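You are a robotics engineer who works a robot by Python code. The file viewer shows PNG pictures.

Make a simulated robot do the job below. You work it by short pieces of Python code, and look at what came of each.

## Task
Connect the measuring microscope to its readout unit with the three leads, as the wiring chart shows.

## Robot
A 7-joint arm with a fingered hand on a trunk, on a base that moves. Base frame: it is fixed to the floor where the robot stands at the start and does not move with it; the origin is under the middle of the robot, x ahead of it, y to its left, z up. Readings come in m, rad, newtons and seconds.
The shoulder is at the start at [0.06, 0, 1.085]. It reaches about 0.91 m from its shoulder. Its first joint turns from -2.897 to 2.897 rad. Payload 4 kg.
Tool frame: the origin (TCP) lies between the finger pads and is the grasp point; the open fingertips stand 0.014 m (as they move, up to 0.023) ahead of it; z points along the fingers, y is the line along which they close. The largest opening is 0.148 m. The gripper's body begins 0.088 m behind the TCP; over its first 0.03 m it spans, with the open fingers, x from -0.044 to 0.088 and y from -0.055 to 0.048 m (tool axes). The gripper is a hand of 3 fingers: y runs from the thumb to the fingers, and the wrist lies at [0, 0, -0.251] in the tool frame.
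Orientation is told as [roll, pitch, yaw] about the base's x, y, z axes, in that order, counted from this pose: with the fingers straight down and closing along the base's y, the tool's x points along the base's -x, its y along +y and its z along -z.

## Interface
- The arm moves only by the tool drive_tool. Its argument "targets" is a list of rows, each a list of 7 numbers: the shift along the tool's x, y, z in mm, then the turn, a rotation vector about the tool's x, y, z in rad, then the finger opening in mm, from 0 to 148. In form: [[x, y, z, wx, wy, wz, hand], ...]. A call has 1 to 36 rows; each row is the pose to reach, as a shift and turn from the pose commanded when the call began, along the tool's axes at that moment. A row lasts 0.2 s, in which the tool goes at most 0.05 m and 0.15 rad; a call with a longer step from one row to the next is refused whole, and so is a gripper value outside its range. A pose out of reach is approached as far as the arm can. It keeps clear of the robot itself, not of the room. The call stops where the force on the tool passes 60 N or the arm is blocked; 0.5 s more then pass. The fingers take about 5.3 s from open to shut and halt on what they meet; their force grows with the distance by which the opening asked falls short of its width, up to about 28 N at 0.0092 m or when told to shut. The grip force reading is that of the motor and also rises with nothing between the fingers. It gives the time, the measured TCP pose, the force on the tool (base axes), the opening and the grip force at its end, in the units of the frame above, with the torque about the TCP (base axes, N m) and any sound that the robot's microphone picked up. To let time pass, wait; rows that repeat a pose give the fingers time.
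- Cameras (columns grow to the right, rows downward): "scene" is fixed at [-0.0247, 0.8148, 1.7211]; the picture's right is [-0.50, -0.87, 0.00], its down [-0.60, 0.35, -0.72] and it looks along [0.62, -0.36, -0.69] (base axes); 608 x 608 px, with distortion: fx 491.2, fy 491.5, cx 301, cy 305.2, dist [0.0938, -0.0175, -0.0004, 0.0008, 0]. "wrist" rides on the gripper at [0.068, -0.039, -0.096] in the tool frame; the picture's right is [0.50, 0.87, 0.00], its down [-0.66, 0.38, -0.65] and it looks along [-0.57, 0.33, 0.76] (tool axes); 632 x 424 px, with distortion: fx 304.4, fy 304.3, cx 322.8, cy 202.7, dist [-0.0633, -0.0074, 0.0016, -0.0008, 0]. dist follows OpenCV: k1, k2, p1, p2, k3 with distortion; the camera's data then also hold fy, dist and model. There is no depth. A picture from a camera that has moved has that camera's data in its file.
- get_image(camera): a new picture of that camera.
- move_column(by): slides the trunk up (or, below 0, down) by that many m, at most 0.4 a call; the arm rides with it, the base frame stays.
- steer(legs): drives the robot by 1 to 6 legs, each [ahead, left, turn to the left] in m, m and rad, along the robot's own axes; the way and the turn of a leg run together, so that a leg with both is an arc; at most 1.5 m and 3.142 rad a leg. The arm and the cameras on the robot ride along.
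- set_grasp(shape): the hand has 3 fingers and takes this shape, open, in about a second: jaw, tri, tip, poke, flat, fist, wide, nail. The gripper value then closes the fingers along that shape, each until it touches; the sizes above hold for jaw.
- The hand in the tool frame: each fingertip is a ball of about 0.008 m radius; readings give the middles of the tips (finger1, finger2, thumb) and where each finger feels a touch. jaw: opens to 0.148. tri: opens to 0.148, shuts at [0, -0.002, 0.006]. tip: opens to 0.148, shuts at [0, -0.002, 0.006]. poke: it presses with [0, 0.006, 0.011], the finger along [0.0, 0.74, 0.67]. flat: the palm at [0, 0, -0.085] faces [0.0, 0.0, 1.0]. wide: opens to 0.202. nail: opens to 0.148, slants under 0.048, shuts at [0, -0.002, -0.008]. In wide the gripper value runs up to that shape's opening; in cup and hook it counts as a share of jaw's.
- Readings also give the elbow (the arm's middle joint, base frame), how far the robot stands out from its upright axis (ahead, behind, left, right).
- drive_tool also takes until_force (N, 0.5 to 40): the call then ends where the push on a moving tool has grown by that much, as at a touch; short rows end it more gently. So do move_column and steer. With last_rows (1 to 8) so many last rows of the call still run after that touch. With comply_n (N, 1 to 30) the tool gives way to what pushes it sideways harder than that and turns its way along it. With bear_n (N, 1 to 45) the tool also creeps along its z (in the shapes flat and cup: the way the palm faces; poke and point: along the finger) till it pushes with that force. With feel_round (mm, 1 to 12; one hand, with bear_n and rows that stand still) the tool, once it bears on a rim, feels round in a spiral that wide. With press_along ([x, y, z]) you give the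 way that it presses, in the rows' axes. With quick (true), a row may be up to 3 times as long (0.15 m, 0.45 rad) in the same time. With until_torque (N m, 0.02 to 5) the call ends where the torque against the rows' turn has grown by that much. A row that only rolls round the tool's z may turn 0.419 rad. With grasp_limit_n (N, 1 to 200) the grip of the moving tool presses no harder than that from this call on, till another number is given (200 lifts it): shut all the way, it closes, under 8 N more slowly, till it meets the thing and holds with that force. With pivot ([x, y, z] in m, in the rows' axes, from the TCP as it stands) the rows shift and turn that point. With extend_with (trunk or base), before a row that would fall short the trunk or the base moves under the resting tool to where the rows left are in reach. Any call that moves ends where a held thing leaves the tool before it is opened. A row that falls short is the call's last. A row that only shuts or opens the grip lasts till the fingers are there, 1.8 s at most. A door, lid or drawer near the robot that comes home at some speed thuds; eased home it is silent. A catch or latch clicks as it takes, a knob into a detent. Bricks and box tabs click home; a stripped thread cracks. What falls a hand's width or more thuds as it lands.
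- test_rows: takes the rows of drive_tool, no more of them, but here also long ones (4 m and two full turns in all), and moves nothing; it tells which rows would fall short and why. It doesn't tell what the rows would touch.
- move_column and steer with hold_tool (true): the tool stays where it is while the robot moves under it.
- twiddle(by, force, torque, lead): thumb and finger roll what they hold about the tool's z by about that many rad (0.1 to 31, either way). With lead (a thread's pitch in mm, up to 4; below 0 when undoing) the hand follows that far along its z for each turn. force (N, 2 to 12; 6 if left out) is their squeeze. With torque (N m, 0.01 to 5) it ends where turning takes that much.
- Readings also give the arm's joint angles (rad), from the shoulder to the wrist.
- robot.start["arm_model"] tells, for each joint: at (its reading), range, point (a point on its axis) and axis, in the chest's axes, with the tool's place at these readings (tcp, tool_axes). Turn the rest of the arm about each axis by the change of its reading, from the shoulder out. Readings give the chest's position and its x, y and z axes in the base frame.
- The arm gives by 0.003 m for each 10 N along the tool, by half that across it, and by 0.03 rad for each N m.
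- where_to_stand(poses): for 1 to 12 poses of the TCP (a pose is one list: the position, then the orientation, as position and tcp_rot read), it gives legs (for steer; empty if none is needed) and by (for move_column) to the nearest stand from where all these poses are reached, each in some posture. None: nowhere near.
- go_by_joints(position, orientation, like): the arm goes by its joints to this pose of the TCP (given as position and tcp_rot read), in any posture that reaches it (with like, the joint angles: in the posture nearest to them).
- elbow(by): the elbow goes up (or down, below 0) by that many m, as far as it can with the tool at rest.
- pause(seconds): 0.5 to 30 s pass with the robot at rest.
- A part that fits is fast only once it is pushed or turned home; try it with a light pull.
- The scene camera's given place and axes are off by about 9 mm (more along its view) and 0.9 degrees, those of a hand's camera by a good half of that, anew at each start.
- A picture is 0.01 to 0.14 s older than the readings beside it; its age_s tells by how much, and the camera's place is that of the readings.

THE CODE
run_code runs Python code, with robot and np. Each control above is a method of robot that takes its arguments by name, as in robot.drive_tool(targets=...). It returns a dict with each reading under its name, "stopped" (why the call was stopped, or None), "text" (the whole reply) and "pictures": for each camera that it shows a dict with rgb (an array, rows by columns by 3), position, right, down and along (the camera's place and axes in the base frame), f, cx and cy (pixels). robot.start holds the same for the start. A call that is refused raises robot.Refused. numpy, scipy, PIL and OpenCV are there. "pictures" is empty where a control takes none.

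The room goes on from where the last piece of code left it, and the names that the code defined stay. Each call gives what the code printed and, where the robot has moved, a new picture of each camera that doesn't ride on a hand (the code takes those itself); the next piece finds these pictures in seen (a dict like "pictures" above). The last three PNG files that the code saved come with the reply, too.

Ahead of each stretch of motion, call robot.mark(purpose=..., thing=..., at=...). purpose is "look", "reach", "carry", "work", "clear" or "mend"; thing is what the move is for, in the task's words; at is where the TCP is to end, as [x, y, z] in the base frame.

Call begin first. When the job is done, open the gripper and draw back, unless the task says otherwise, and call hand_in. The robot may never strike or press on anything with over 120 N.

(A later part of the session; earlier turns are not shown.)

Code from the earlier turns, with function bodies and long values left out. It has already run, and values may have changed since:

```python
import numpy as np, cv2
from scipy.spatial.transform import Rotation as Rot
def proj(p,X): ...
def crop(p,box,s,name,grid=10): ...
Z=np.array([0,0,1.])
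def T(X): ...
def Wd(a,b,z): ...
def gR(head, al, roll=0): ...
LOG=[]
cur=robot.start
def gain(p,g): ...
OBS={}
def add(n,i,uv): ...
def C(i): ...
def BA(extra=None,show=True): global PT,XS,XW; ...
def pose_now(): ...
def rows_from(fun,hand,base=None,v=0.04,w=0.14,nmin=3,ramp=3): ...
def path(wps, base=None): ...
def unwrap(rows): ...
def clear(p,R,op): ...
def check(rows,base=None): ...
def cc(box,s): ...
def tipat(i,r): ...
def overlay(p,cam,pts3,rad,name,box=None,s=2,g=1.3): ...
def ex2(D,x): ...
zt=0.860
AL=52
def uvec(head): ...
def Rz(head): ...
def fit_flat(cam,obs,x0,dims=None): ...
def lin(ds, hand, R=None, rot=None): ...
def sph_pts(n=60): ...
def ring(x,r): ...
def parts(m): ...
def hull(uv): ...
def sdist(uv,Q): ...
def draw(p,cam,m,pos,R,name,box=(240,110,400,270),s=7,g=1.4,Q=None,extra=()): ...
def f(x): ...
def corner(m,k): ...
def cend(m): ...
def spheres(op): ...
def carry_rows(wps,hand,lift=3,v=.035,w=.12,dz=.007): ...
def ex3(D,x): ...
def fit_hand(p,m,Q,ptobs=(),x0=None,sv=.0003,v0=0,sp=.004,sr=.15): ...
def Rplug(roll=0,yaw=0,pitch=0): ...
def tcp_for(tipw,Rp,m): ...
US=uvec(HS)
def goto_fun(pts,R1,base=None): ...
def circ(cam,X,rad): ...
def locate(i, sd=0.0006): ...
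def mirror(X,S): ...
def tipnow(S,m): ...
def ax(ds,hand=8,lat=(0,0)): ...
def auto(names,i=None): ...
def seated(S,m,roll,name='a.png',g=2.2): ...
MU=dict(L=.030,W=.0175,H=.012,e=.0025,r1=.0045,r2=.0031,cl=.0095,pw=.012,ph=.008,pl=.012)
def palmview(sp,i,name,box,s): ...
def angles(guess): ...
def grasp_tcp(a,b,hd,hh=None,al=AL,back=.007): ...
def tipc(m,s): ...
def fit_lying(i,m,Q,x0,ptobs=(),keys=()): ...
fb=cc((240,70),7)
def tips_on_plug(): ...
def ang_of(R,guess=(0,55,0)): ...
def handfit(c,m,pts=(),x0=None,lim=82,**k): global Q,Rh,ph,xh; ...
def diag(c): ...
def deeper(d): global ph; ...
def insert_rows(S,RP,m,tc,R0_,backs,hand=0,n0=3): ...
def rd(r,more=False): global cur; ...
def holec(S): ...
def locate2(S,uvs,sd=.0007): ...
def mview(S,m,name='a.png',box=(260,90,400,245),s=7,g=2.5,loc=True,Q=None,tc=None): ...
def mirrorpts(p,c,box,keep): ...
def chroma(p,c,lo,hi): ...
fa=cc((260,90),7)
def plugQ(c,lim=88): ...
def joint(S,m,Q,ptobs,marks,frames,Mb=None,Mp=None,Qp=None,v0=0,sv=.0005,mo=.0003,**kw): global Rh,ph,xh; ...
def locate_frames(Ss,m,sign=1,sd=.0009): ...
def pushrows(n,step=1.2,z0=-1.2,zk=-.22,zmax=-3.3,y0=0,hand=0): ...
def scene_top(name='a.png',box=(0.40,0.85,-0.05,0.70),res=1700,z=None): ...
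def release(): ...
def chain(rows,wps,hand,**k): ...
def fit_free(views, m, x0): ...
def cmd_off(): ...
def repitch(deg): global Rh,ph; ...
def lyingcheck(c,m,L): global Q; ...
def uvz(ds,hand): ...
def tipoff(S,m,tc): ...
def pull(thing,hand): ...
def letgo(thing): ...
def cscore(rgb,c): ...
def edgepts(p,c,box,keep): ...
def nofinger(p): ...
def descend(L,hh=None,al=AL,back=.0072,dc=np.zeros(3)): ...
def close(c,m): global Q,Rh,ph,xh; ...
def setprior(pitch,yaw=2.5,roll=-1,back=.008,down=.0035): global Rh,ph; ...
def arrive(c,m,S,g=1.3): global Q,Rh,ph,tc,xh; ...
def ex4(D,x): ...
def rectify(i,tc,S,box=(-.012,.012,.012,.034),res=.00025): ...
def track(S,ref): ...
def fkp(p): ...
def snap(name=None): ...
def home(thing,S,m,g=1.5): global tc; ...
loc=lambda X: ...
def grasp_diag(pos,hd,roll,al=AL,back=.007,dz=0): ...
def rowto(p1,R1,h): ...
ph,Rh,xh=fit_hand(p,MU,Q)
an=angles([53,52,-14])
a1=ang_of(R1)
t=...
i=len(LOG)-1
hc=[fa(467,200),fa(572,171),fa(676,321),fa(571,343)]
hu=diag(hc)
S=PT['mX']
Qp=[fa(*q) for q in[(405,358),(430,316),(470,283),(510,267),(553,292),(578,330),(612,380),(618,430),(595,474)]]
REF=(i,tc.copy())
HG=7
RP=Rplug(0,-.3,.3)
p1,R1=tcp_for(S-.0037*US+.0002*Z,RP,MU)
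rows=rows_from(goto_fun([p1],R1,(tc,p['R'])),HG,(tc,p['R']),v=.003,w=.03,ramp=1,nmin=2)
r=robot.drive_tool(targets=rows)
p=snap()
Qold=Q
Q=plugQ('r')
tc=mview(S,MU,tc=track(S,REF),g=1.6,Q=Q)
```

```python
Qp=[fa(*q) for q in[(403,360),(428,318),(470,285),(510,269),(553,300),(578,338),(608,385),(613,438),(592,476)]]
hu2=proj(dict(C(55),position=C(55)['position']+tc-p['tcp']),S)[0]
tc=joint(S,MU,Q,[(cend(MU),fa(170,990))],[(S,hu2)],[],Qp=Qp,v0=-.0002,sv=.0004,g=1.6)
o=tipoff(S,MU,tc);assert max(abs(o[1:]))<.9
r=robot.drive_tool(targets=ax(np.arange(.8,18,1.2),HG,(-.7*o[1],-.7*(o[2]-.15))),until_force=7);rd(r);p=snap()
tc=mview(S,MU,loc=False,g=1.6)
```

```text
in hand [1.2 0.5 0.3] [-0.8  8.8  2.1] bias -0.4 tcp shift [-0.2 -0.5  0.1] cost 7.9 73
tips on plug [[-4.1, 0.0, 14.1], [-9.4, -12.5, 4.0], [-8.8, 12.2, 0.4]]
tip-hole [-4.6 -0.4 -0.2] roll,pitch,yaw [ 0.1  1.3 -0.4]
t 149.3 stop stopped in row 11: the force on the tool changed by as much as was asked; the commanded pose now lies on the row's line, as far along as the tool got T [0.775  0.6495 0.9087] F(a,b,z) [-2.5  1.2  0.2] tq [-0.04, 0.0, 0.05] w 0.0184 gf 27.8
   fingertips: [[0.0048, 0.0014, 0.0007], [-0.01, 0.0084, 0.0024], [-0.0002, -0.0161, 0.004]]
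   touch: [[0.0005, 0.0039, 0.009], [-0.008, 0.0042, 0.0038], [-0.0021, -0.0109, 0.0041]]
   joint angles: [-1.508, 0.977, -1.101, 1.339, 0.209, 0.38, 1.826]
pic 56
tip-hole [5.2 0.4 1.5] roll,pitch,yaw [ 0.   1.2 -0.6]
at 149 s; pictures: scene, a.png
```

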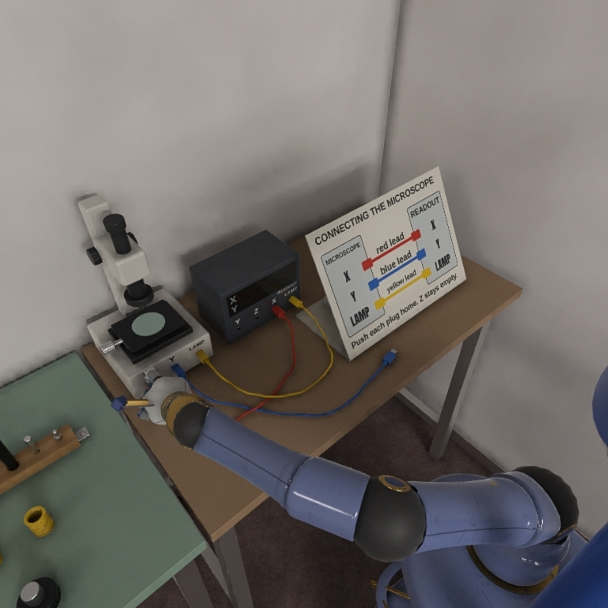

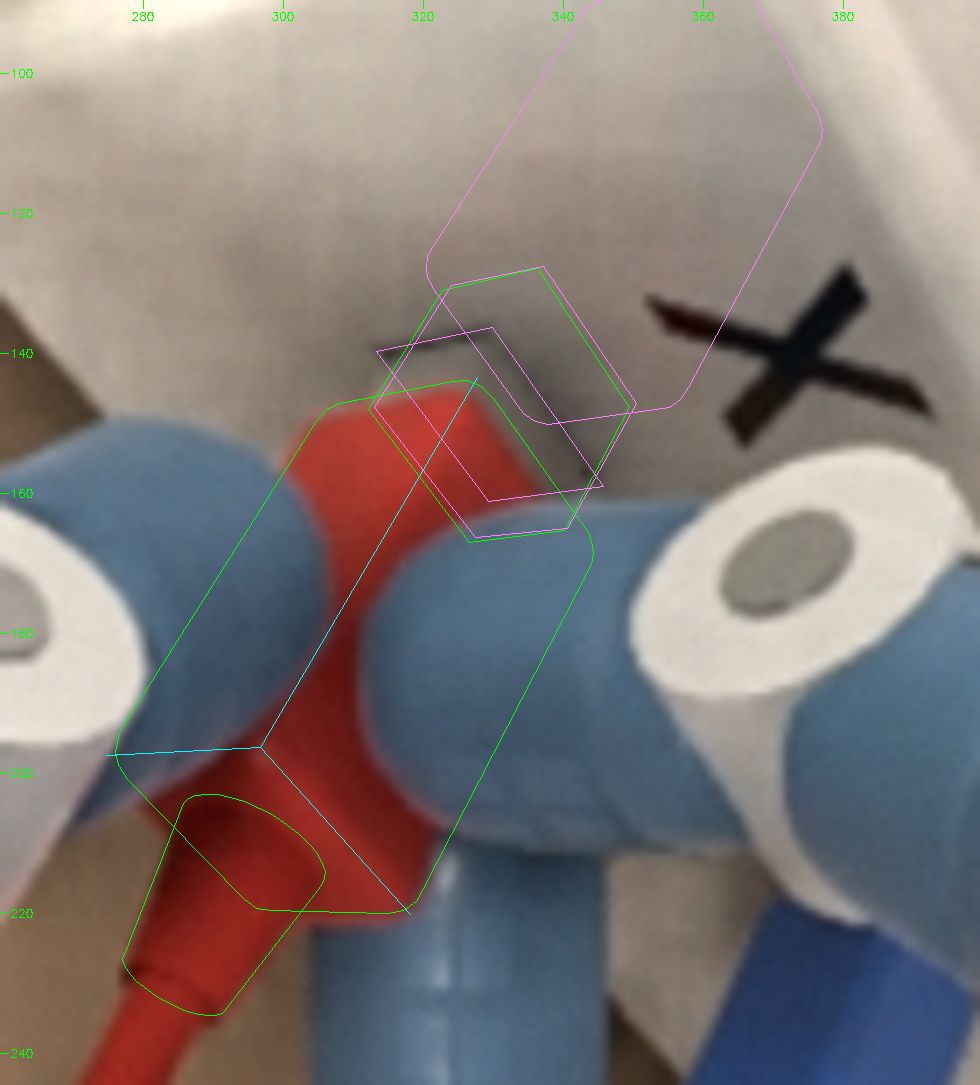

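```python
ok=home('red plug in the microscope X socket',S,MU,1.5);print(ok)
sp=scene_top('a.png')
```

```text
t 152.3 stop stopped in row 11: the force on the tool changed by as much as was asked; the commanded pose now lies on the row's line, as far along as the tool got T [0.783  0.6496 0.9072] F(a,b,z) [-5.6  0.1  0.8] tq [-0.03, -0.04, -0.02] w 0.0186 gf 27.5
   fingertips: [[0.0053, 0.0033, 0.0008], [-0.01, 0.0084, 0.0024], [-0.0002, -0.0161, 0.004]]
   touch: [[0.0016, 0.0022, 0.0088], [-0.008, 0.0044, 0.0044], [-0.0013, -0.0106, 0.0047]]
   joint angles: [-1.485, 0.988, -1.091, 1.311, 0.215, 0.387, 1.82]
   heard: snap
pic 57
tip-hole [12.3  0.9  0. ] roll,pitch,yaw [ 0.   1.2 -0.6]
tips on plug [[-5.1, -0.7, 14.3], [-9.4, -12.5, 4.0], [-8.9, 13.7, 0.3]]
t 153.8 stop None T [0.7811 0.6507 0.9076] F(a,b,z) [ 5.  -0.8  1.8] tq [-0.02, -0.08, 0.05] w 0.0183 gf 28.0
   mean force: [4.09, 0.78, 1.63]
   fingertips: [[0.0063, 0.0029, 0.0011], [-0.0105, 0.0091, 0.0023], [-0.0002, -0.0161, 0.004]]
   touch: [[0.0007, 0.004, 0.0087], [-0.0079, 0.0049, 0.003], [-0.0019, -0.0115, 0.0042]]
   joint angles: [-1.494, 0.99, -1.098, 1.323, 0.215, 0.375, 1.827]
pic 58
tip-hole [10.9  1.3  0.1] roll,pitch,yaw [ 0.2  0.8 -0.4]
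t 156.0 stop None T [0.7596 0.6489 0.9285] F(a,b,z) [ 0.9  0.1 -0.1] tq [-0.01, 0.05, 0.0] w 0.0326 gf 0.0
   fingertips: [[0.0214, 0.0119, 0.0052], [-0.0209, 0.0111, 0.0052], [0.0001, -0.0238, 0.0059]]
   joint angles: [-1.569, 0.934, -1.14, 1.389, 0.197, 0.389, 1.82]
pic 59
True
at 156 s; pictures: scene, d.png, c.png, a.png
```

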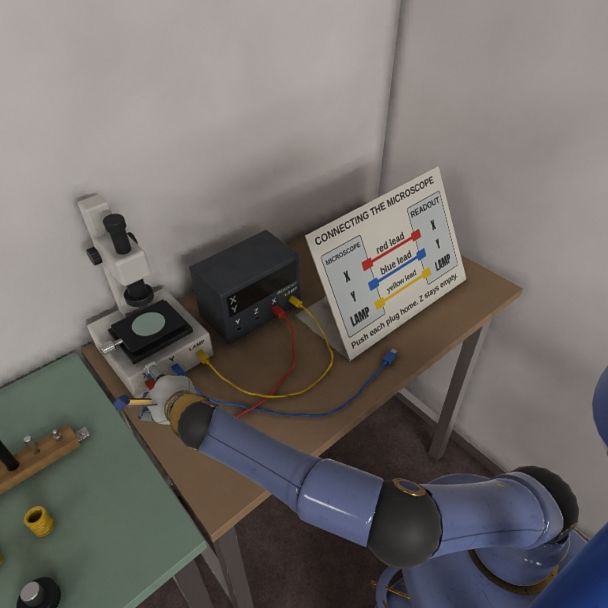

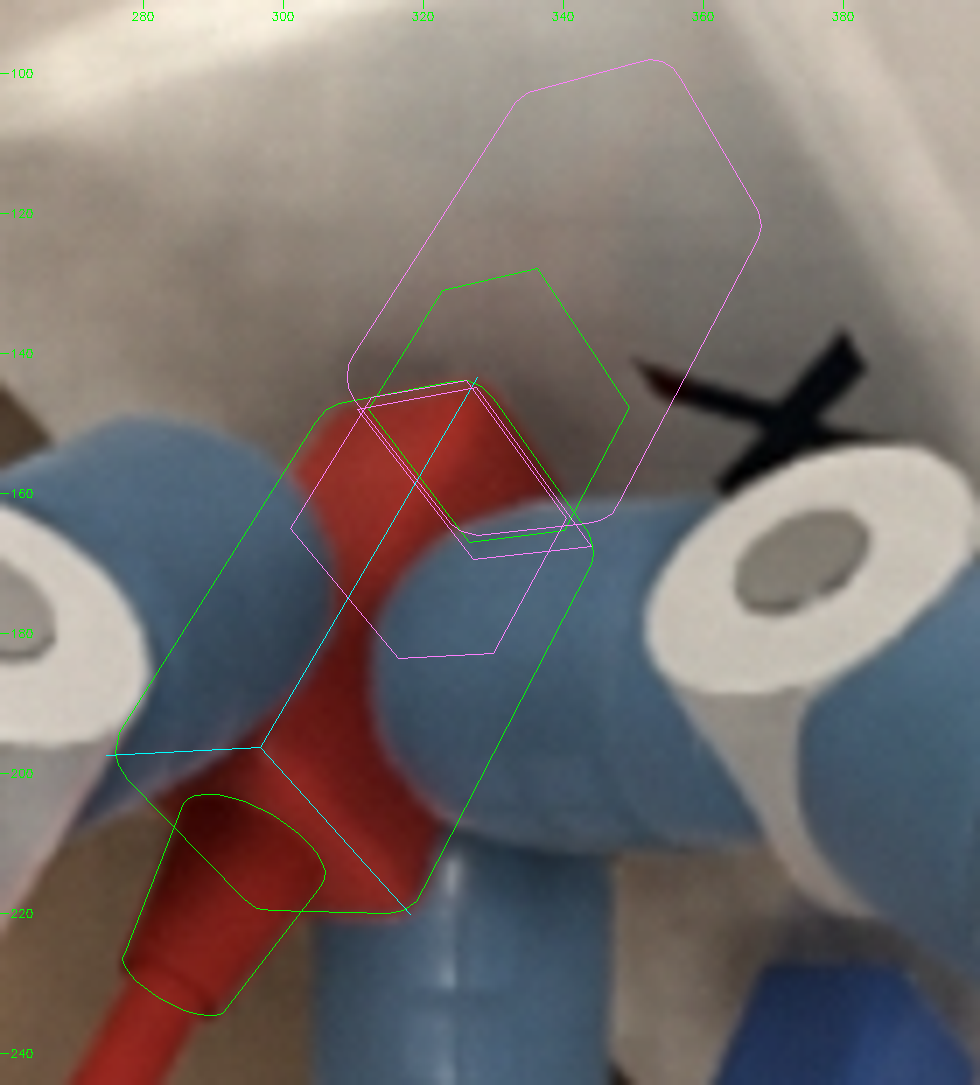

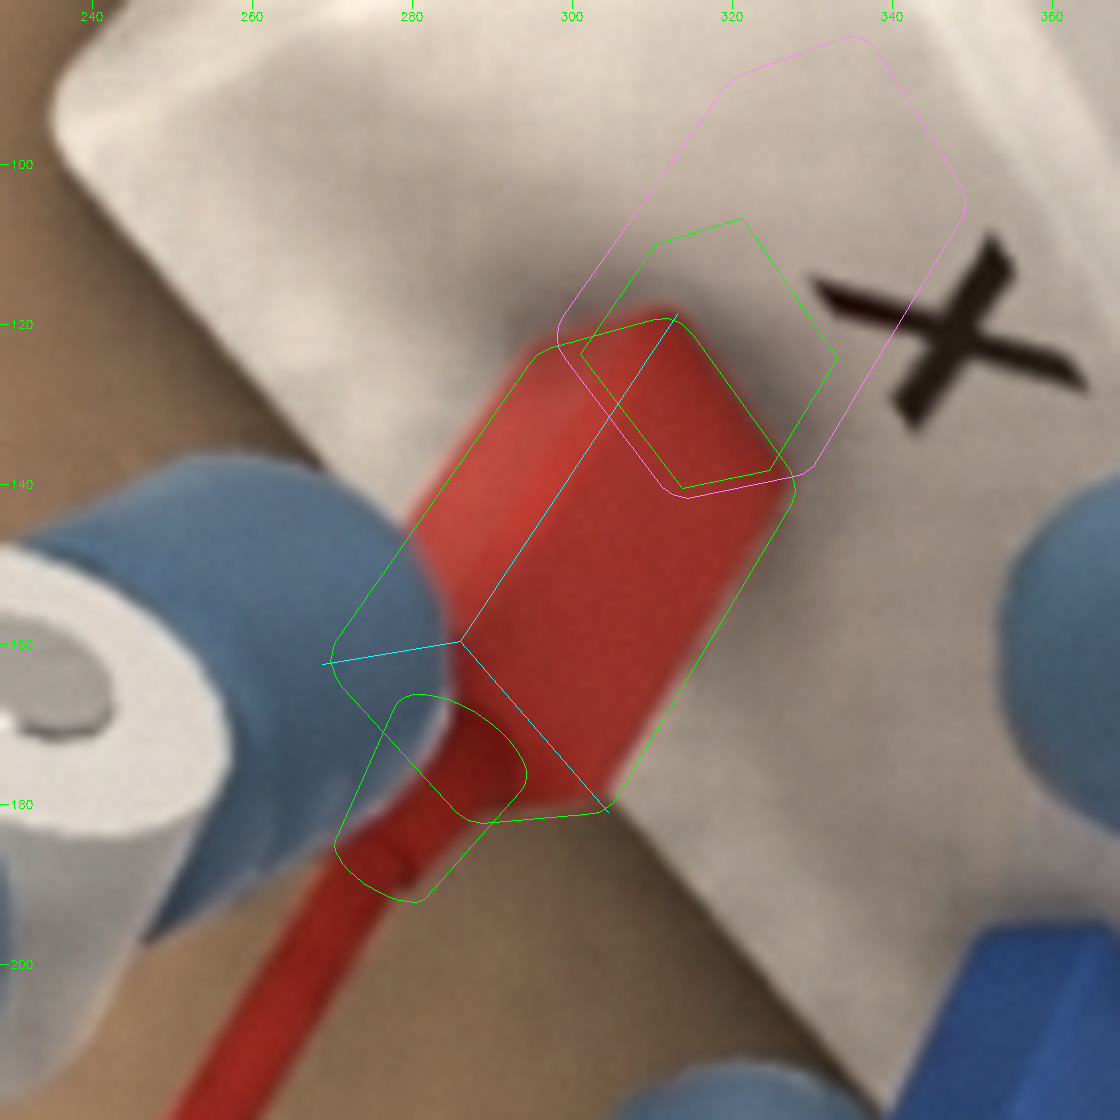

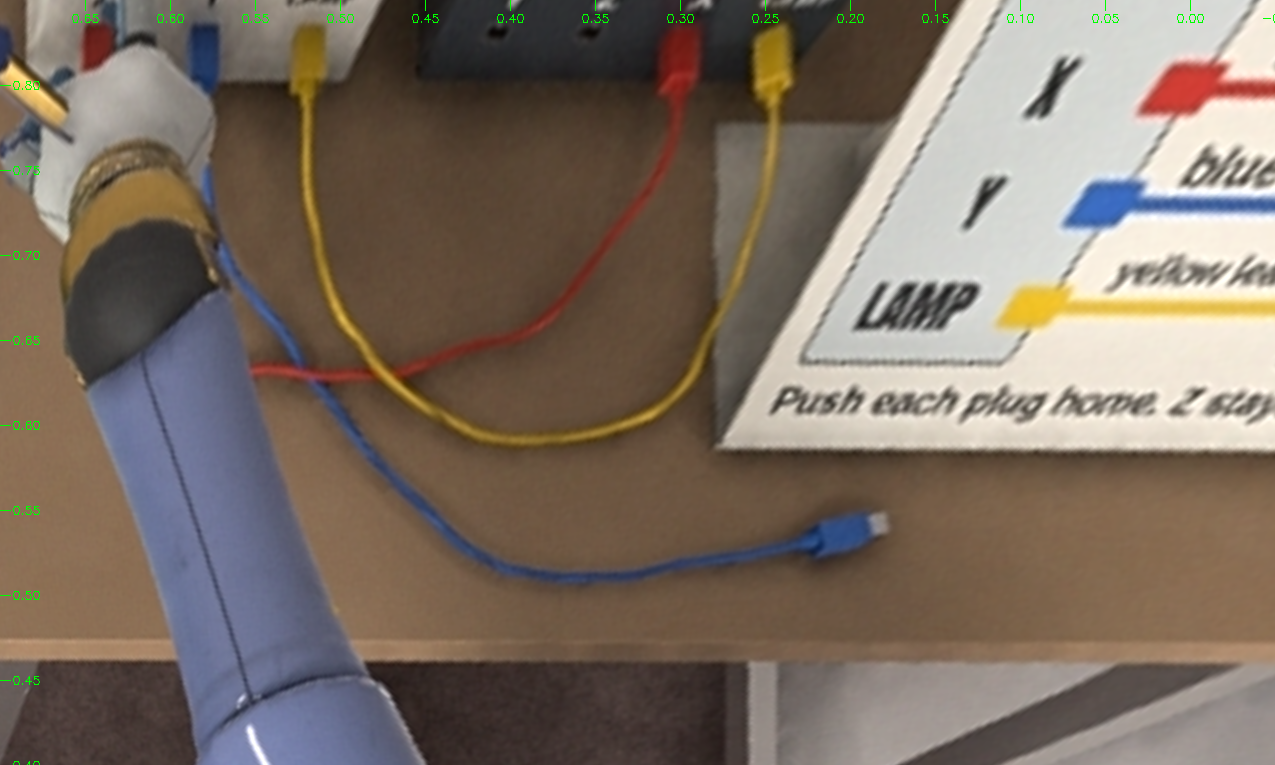

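```python
L=(0.5356,0.2055,-77.5);S=PT['rY']
tg,Rg=grasp_tcp(*L);hv=tg-.042*Rg[:,2];an=angles([0,60,0]);print(an,T(hv),clear(tg,Rg,33))
for mid in([[.67,.56,.948,-20,55,0],[.57,.38,.935,-58,AL,0]],[[.66,.56,.948,-10,52,0],[.56,.38,.935,-55,AL,0]],[[.67,.55,.948,-30,54,0],[.57,.38,.935,-65,AL,0]]):
    rows=unwrap(rows_from(path([[0,0,0,*an],*mid,[*T(hv),L[2],AL,0]]),33,v=.035,w=.13));check(rows)
    r2=chain(rows,[[0,0,0,*an],[*T(tg),*an]],33) # only for length
    ext=[rowto(tg,Rg,33),rowto(tg+[0,0,.03],Rg,33)]+[rowto(Wd(*w[:3]),gR(*w[3:]),33) for w in([.55,.27,.96,-55,54,0],[.62,.37,.955,-25,57,0],[.725,.42,.925,-3,60,0],[.785,.422,.908,-3,60,0])]
    print(len(rows),robot.test_rows(targets=rows+ext)['text'].split('\n')[0][:300])
```

```text
[np.float64(-2.8849017788449935), np.float64(59.98066192801442), np.float64(-1.156939747083631)] [0.5271 0.2439 0.9061] {'table': (-0.0011, 13), 'chart': (0.015, 17), 'readout': (0.1921, 147), 'micro': (0.2822, 147)}
clearance {'table': (0.0248, 13, 15), 'chart': (0.033, 18, 14), 'readout': (0.1481, 6, 4), 'micro': (0.032, 6, 0)}
16 every row is in reach
clearance {'table': (0.0248, 13, 16), 'chart': (0.033, 18, 16), 'readout': (0.157, 5, 4), 'micro': (0.0319, 6, 0)}
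17 every row is in reach
clearance {'table': (0.0248, 13, 15), 'chart': (0.0327, 18, 14), 'readout': (0.1413, 6, 4), 'micro': (0.0315, 6, 0)}
16 every row is in reach
at 156 s; pictures: scene
```

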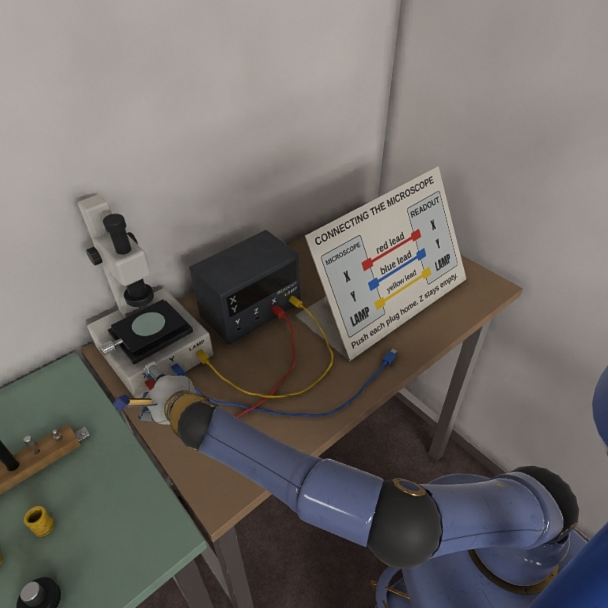

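```python
mid=[[.67,.56,.948,-20,55,0],[.57,.38,.935,-58,AL,0]]
rows=unwrap(rows_from(path([[0,0,0,*an],*mid,[*T(hv),L[2],AL,0]]),33,v=.035,w=.13));assert check(rows)>.004
robot.mark(purpose='reach',thing='free plug of the blue lead',at=list(tg))
r=robot.drive_tool(targets=rows);rd(r);p=snap();print('elbow',T(np.array(cur['elbow'])))
i=len(LOG)-1;kk=nofinger(p);Q=edgepts(p,'b',(270,95,350,180),lambda u,v:kk(u,v) and v-.6*u<-10)
L,_=fit_lying(i,MU,Q,L)
draw(p,C(i),MU,Wd(L[0],L[1],zt+.007),Rz(L[2]),'a.png',box=(240,70,400,230),Q=Q)
crop(gain(p,1.5),(240,70,400,230),7,'b.png',10)
sp=scene_top('c.png')
```

```text
clearance {'table': (0.0248, 13, 15), 'chart': (0.033, 18, 14), 'readout': (0.1481, 6, 4), 'micro': (0.032, 6, 0)}
t 159.9 stop None T [0.5278 0.2451 0.9073] F(a,b,z) [-1.   0.3  0.3] tq [0.02, -0.02, 0.0] w 0.0324 gf 0.0
   fingertips: [[0.0214, 0.0119, 0.0052], [-0.0209, 0.0111, 0.0052], [0.0001, -0.0238, 0.0059]]
   joint angles: [-1.761, 0.942, -1.672, 2.1, 0.082, 0.885, 2.339]
pic 60
elbow [0.1848 0.5573 1.1163]
lying [0.5354 0.2065] -80.0 {} bias -0.32 cost 361.9 130
at 160 s; pictures: scene, a.png, b.png, c.png
```

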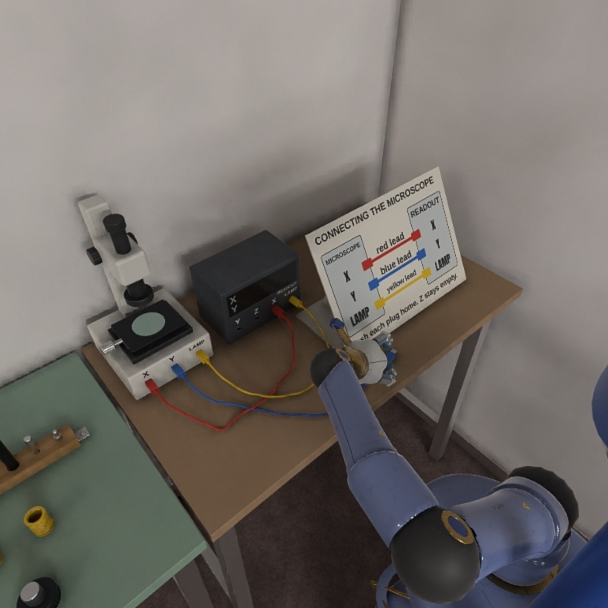

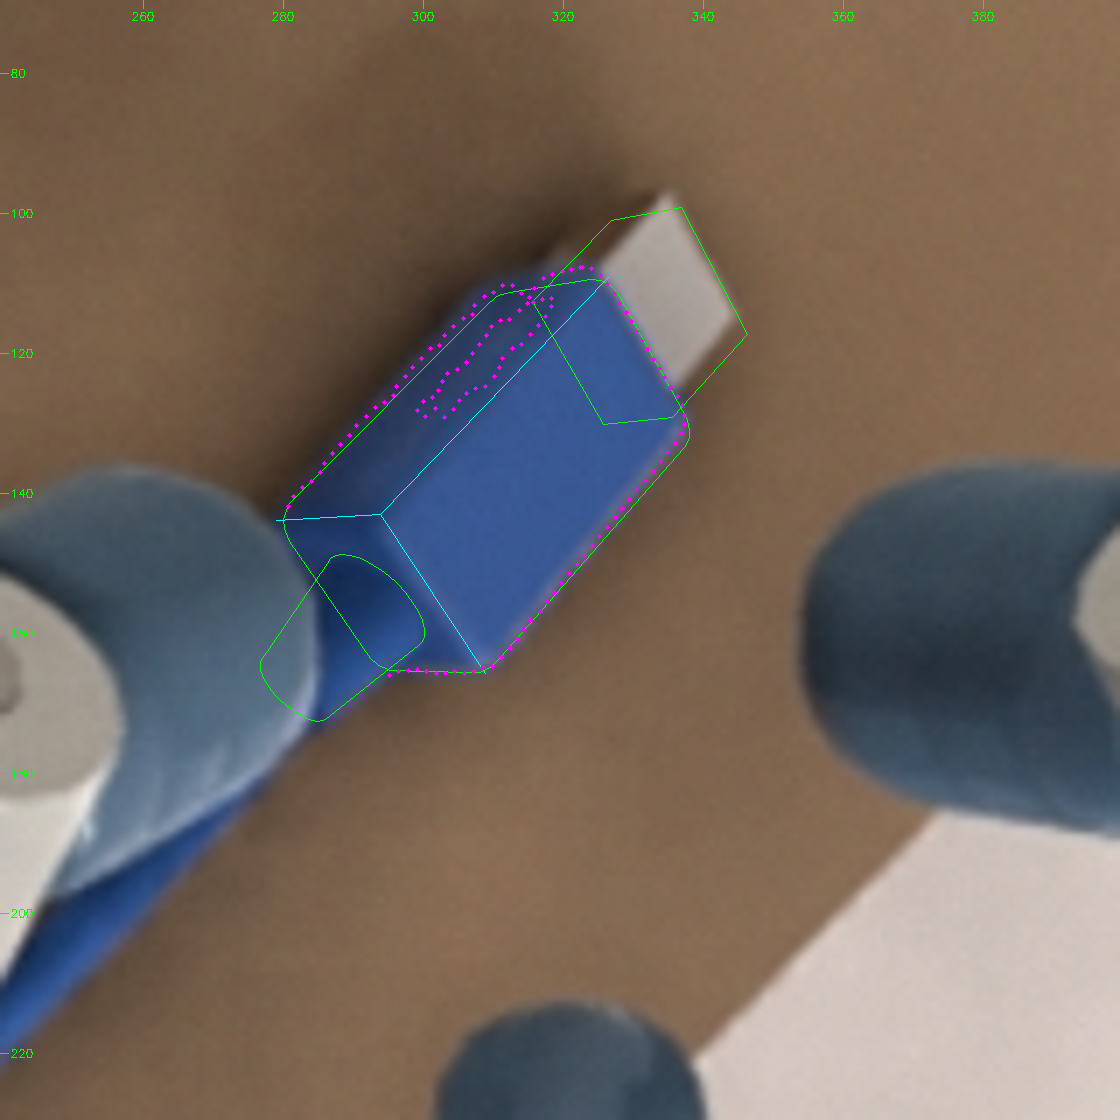

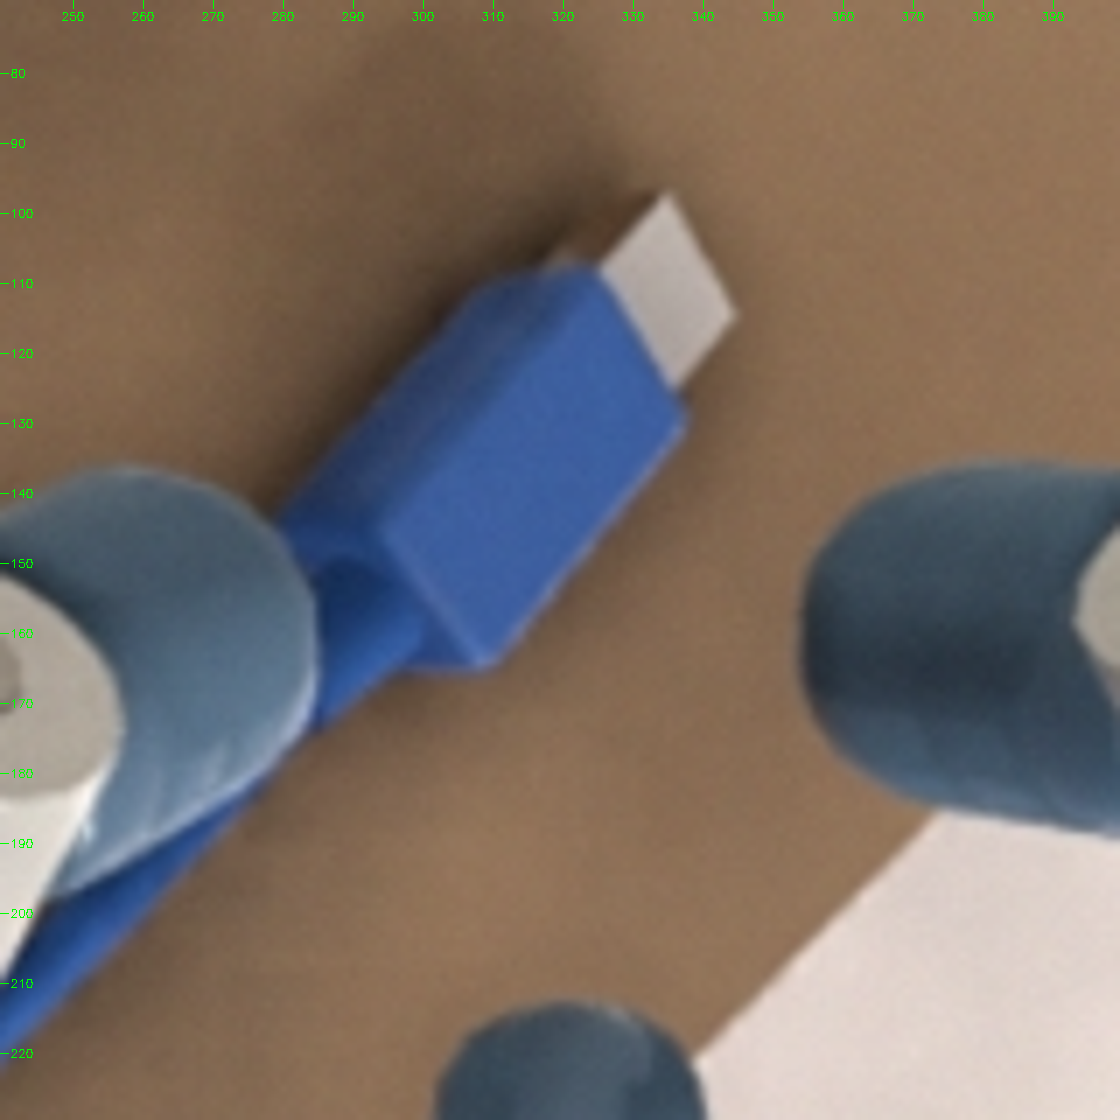

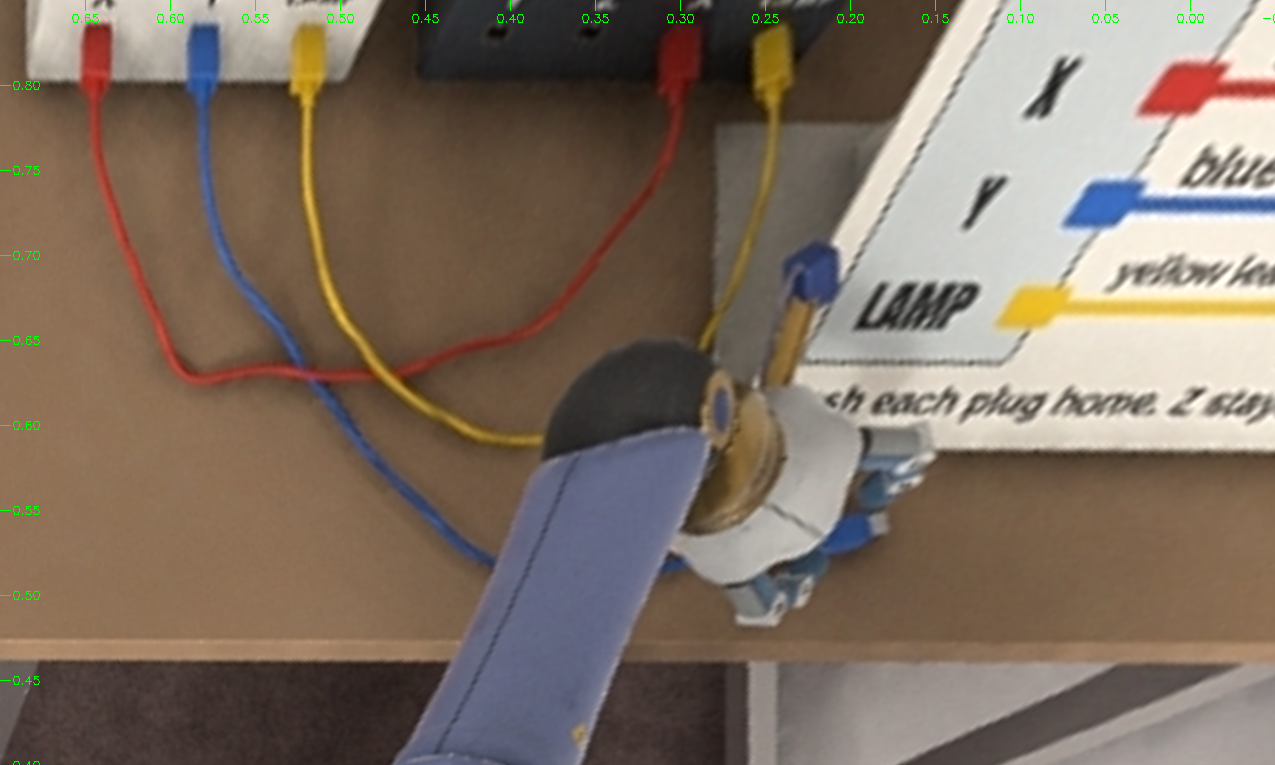

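```python
b_=proj(C(i),parts(MU)[0]@Rz(L[2]).T+Wd(L[0],L[1],zt+.007));sd_=sdist(b_,Q)
Q=Q[(sd_>-.5)|(Q[:,1]>131)|(Q[:,0]>322)]
L,_=fit_lying(i,MU,Q,L,[(lambda m:tipc(m,1),fb(669,189)),(lambda m:tipc(m,-1),fb(739,316))])
assert abs(L[2]+78)<3
p=descend(L,dc=.5*cmd_off());d=lyingcheck('b',MU,L)
if 5.5<d[0]<9 and abs(d[1])<1.5: p=close('b',MU)
```

```text
lying [0.5358 0.2067] -77.8 {} bias 0.07 cost 16.0 97
commanded minus measured [-1.2026 -0.9706 -0.0792]
clearance {'table': (0.0023, 13, 8), 'chart': (0.0163, 18, 8), 'readout': (0.1915, 147, 8), 'micro': (0.2722, 147, 0)}
t 163.3 stop stopped in row 14: the force on the tool changed by as much as was asked; the commanded pose now lies on the row's line, as far along as the tool got T [0.5337 0.214  0.8813] F(a,b,z) [-0.1 -0.7  2. ] tq [0.0, -0.04, -0.05] w 0.0256 gf 0.1
   fingertips: [[0.0179, 0.0107, 0.0056], [-0.0184, 0.011, 0.0064], [-0.0002, -0.0202, 0.0059]]
   touch: [-, [-0.0276, 0.0104, 0.0106], [-0.0058, -0.0215, 0.0143]]
   joint angles: [-1.665, 0.944, -1.6, 2.154, 0.087, 0.757, 2.354]
pic 61
aim [0.5345 0.2129 0.8803] is [0.534  0.214  0.8803] [-0.0953 -0.1399  0.041 ] elbow [0.2129 0.5557 1.1127]
lying [0.5365 0.2063] -77.9 {} bias 0.2 cost 28.7 107
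plug centre from pinch [ 8.778   0.8178 -2.5066]
t 165.0 stop None T [0.5344 0.2146 0.8797] F(a,b,z) [0.4 0.3 1.1] tq [-0.03, 0.02, -0.05] w 0.0179 gf 10.4
   fingertips: [[0.0029, 0.0016, -0.0004], [-0.012, 0.0096, 0.0036], [-0.0004, -0.0138, 0.0042]]
   touch: [[-0.002, 0.0026, 0.0081], [-0.0096, 0.0047, 0.0042], [-0.0032, -0.0099, 0.0049]]
   joint angles: [-1.66, 0.948, -1.595, 2.155, 0.089, 0.75, 2.354]
pic 62
shift mm [ 2.   0.1 -0.1] roll,pitch(down+),yaw deg [-1.2  1.2  1.5] sd [0.3 0.3 0.4] [1.3 1.2 0.8] bias -0.07 cost 2.4 65 tip [35.1  0.8 -0.7]
tips on plug [[-6.7, -0.2, 13.6], [-9.2, -14.3, 3.8], [-9.0, 11.8, 2.7]]
at 165 s; pictures: scene, a.png, b.png
```

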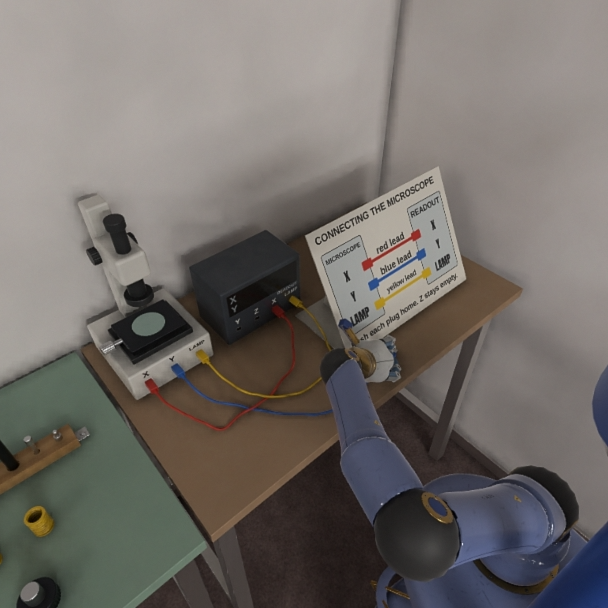

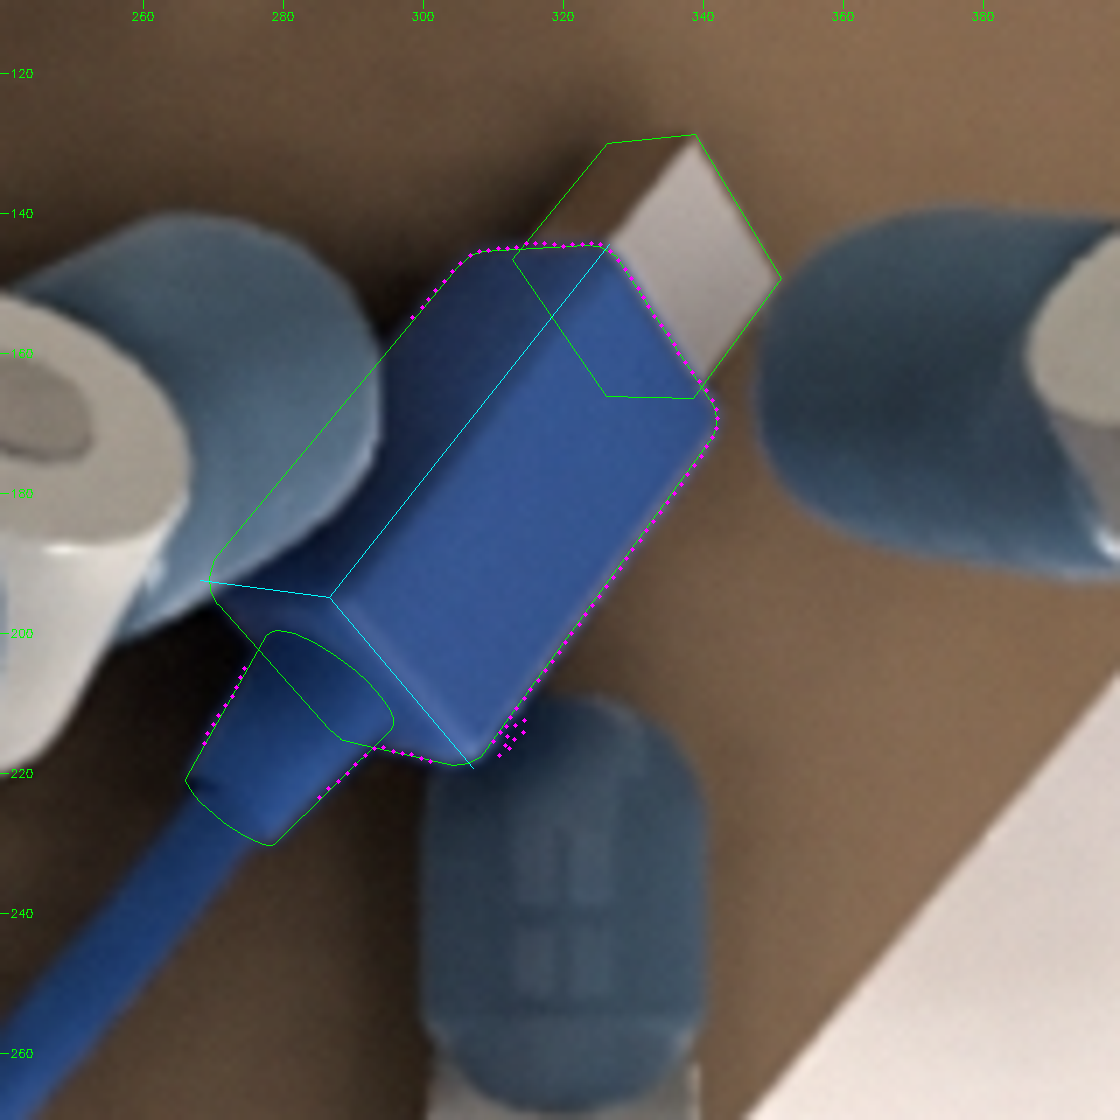

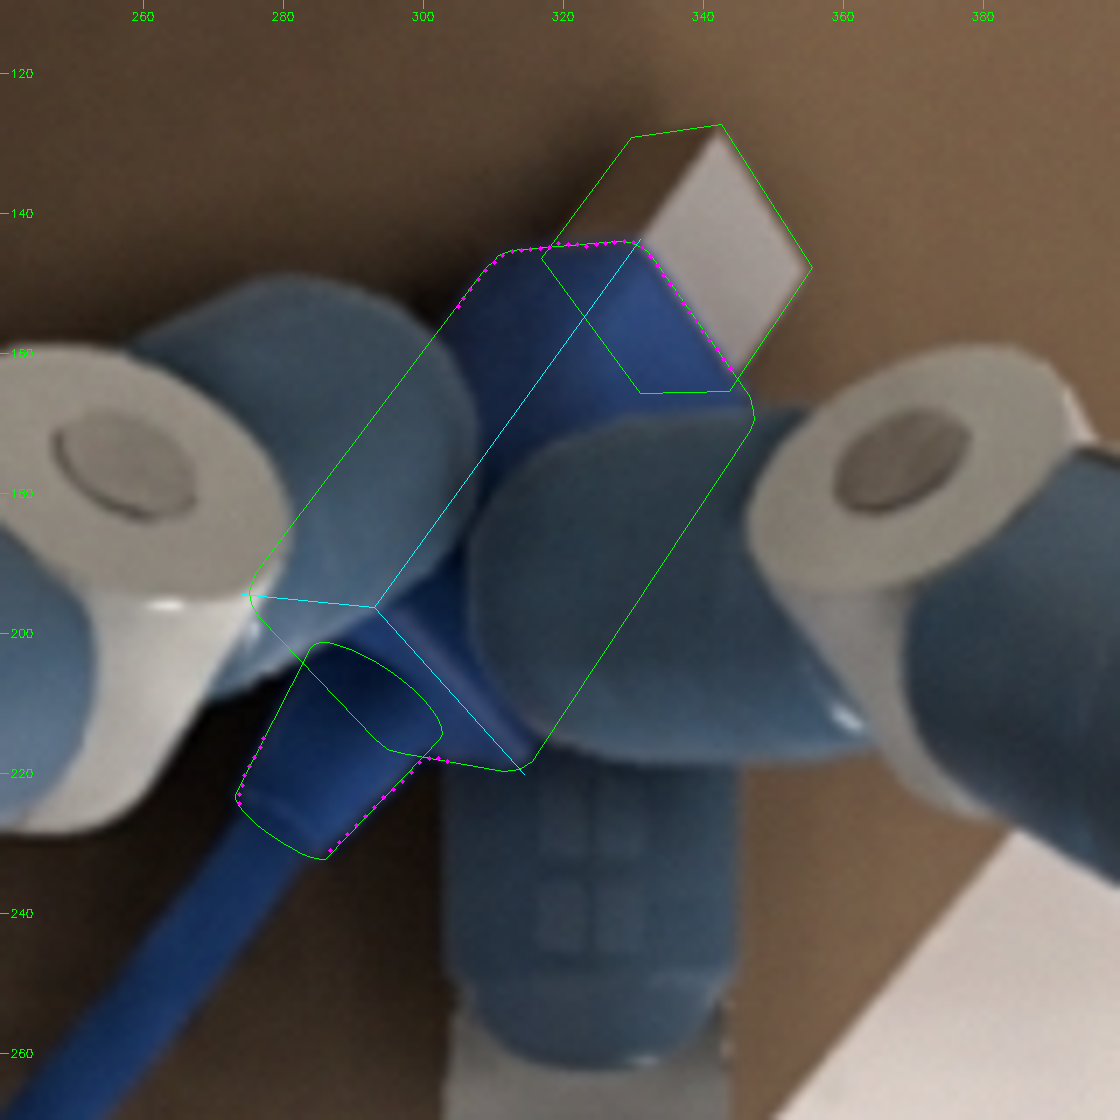

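```python
HG=9;S=PT['rY'];an=angles([-78,52,0])
setprior(7,yaw=2,back=.0088);RP=Rplug(0,0,0);p1,R1=tcp_for(S-.0075*US,RP,MU);a1=ang_of(R1);print(T(p1),a1)
rows=carry_rows([[0,0,0,*an],[.54,.28,.945,-58,54,0],[.62,.375,.952,-24,57,0],[.725,.42,.924,*a1],[*T(p1),*a1]],HG,v=.028,w=.11)
t=robot.test_rows(targets=rows)['text'];print(len(rows),t.split('\n')[0][:300])
p0,R0_=pose_now();tips=np.array([T(p0+R0_@np.array(q[:3])/1000+R0_@Rot.from_rotvec(q[3:6]).apply(ph+Rh[:,0]*.029)) for q in rows]);print(tips[tips[:,1]<.32].round(3))
assert t.startswith('every') and check(rows[1:])>.004 and all((q[1]>.3)or(q[0]<.587+(q[2]-zt)*.583-.015) for q in tips)
robot.mark(purpose='carry',thing='blue plug to the readout Y socket',at=list(p1))
r=robot.drive_tool(targets=rows);rd(r);p=arrive('b',MU,S,1.8)
```

```text
[0.7618 0.422  0.9089] [np.float64(-2.3842390334404104), np.float64(58.981964339107684), np.float64(-1.1193301204683035)]
20 every row is in reach
[[0.544 0.177 0.871]
 [0.544 0.177 0.878]
 [0.544 0.177 0.885]
 [0.545 0.184 0.891]
 [0.548 0.199 0.903]
 [0.553 0.221 0.919]
 [0.559 0.242 0.929]
 [0.567 0.263 0.932]
 [0.579 0.284 0.935]
 [0.596 0.304 0.936]]
clearance {'table': (0.0164, 13, 0), 'chart': (0.028, 16, 0), 'readout': (0.0305, 5, 18), 'micro': (0.0612, 19, 18)}
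t 170.4 stop None T [0.762  0.421  0.9106] F(a,b,z) [-0.2 -0.8 -1.3] tq [0.02, 0.02, 0.02] w 0.0164 gf 16.0
   fingertips: [[0.0026, 0.0023, 0.0], [-0.0125, 0.0074, 0.0052], [-0.0004, -0.0138, 0.0042]]
   touch: [-, [-0.0097, 0.004, 0.005], [-0.0024, -0.0105, 0.0054]]
   joint angles: [-1.525, 1.047, -1.559, 1.932, 1.913, 0.583, 0.052]
pic 63
elbow [0.2556 0.5633 1.0834]
shift mm [ 2.   0.3 -1.4] roll,pitch(down+),yaw deg [-0.2  2.7  0.9] sd [0.3 0.3 0.4] [1.2 1.1 0.8] bias -0.41 cost 1.6 65 tip [35.2  0.7 -2.6]
tips on plug [[-6.9, -1.0, 14.5], [-8.9, -12.9, 2.9], [-9.4, 11.5, 3.5]]
tip-hole [-7.8 -2.3  2.8] roll,pitch,yaw [ 0.9 -4.  -1.5]
at 170 s; pictures: scene, c.png, a.png, b.png
```

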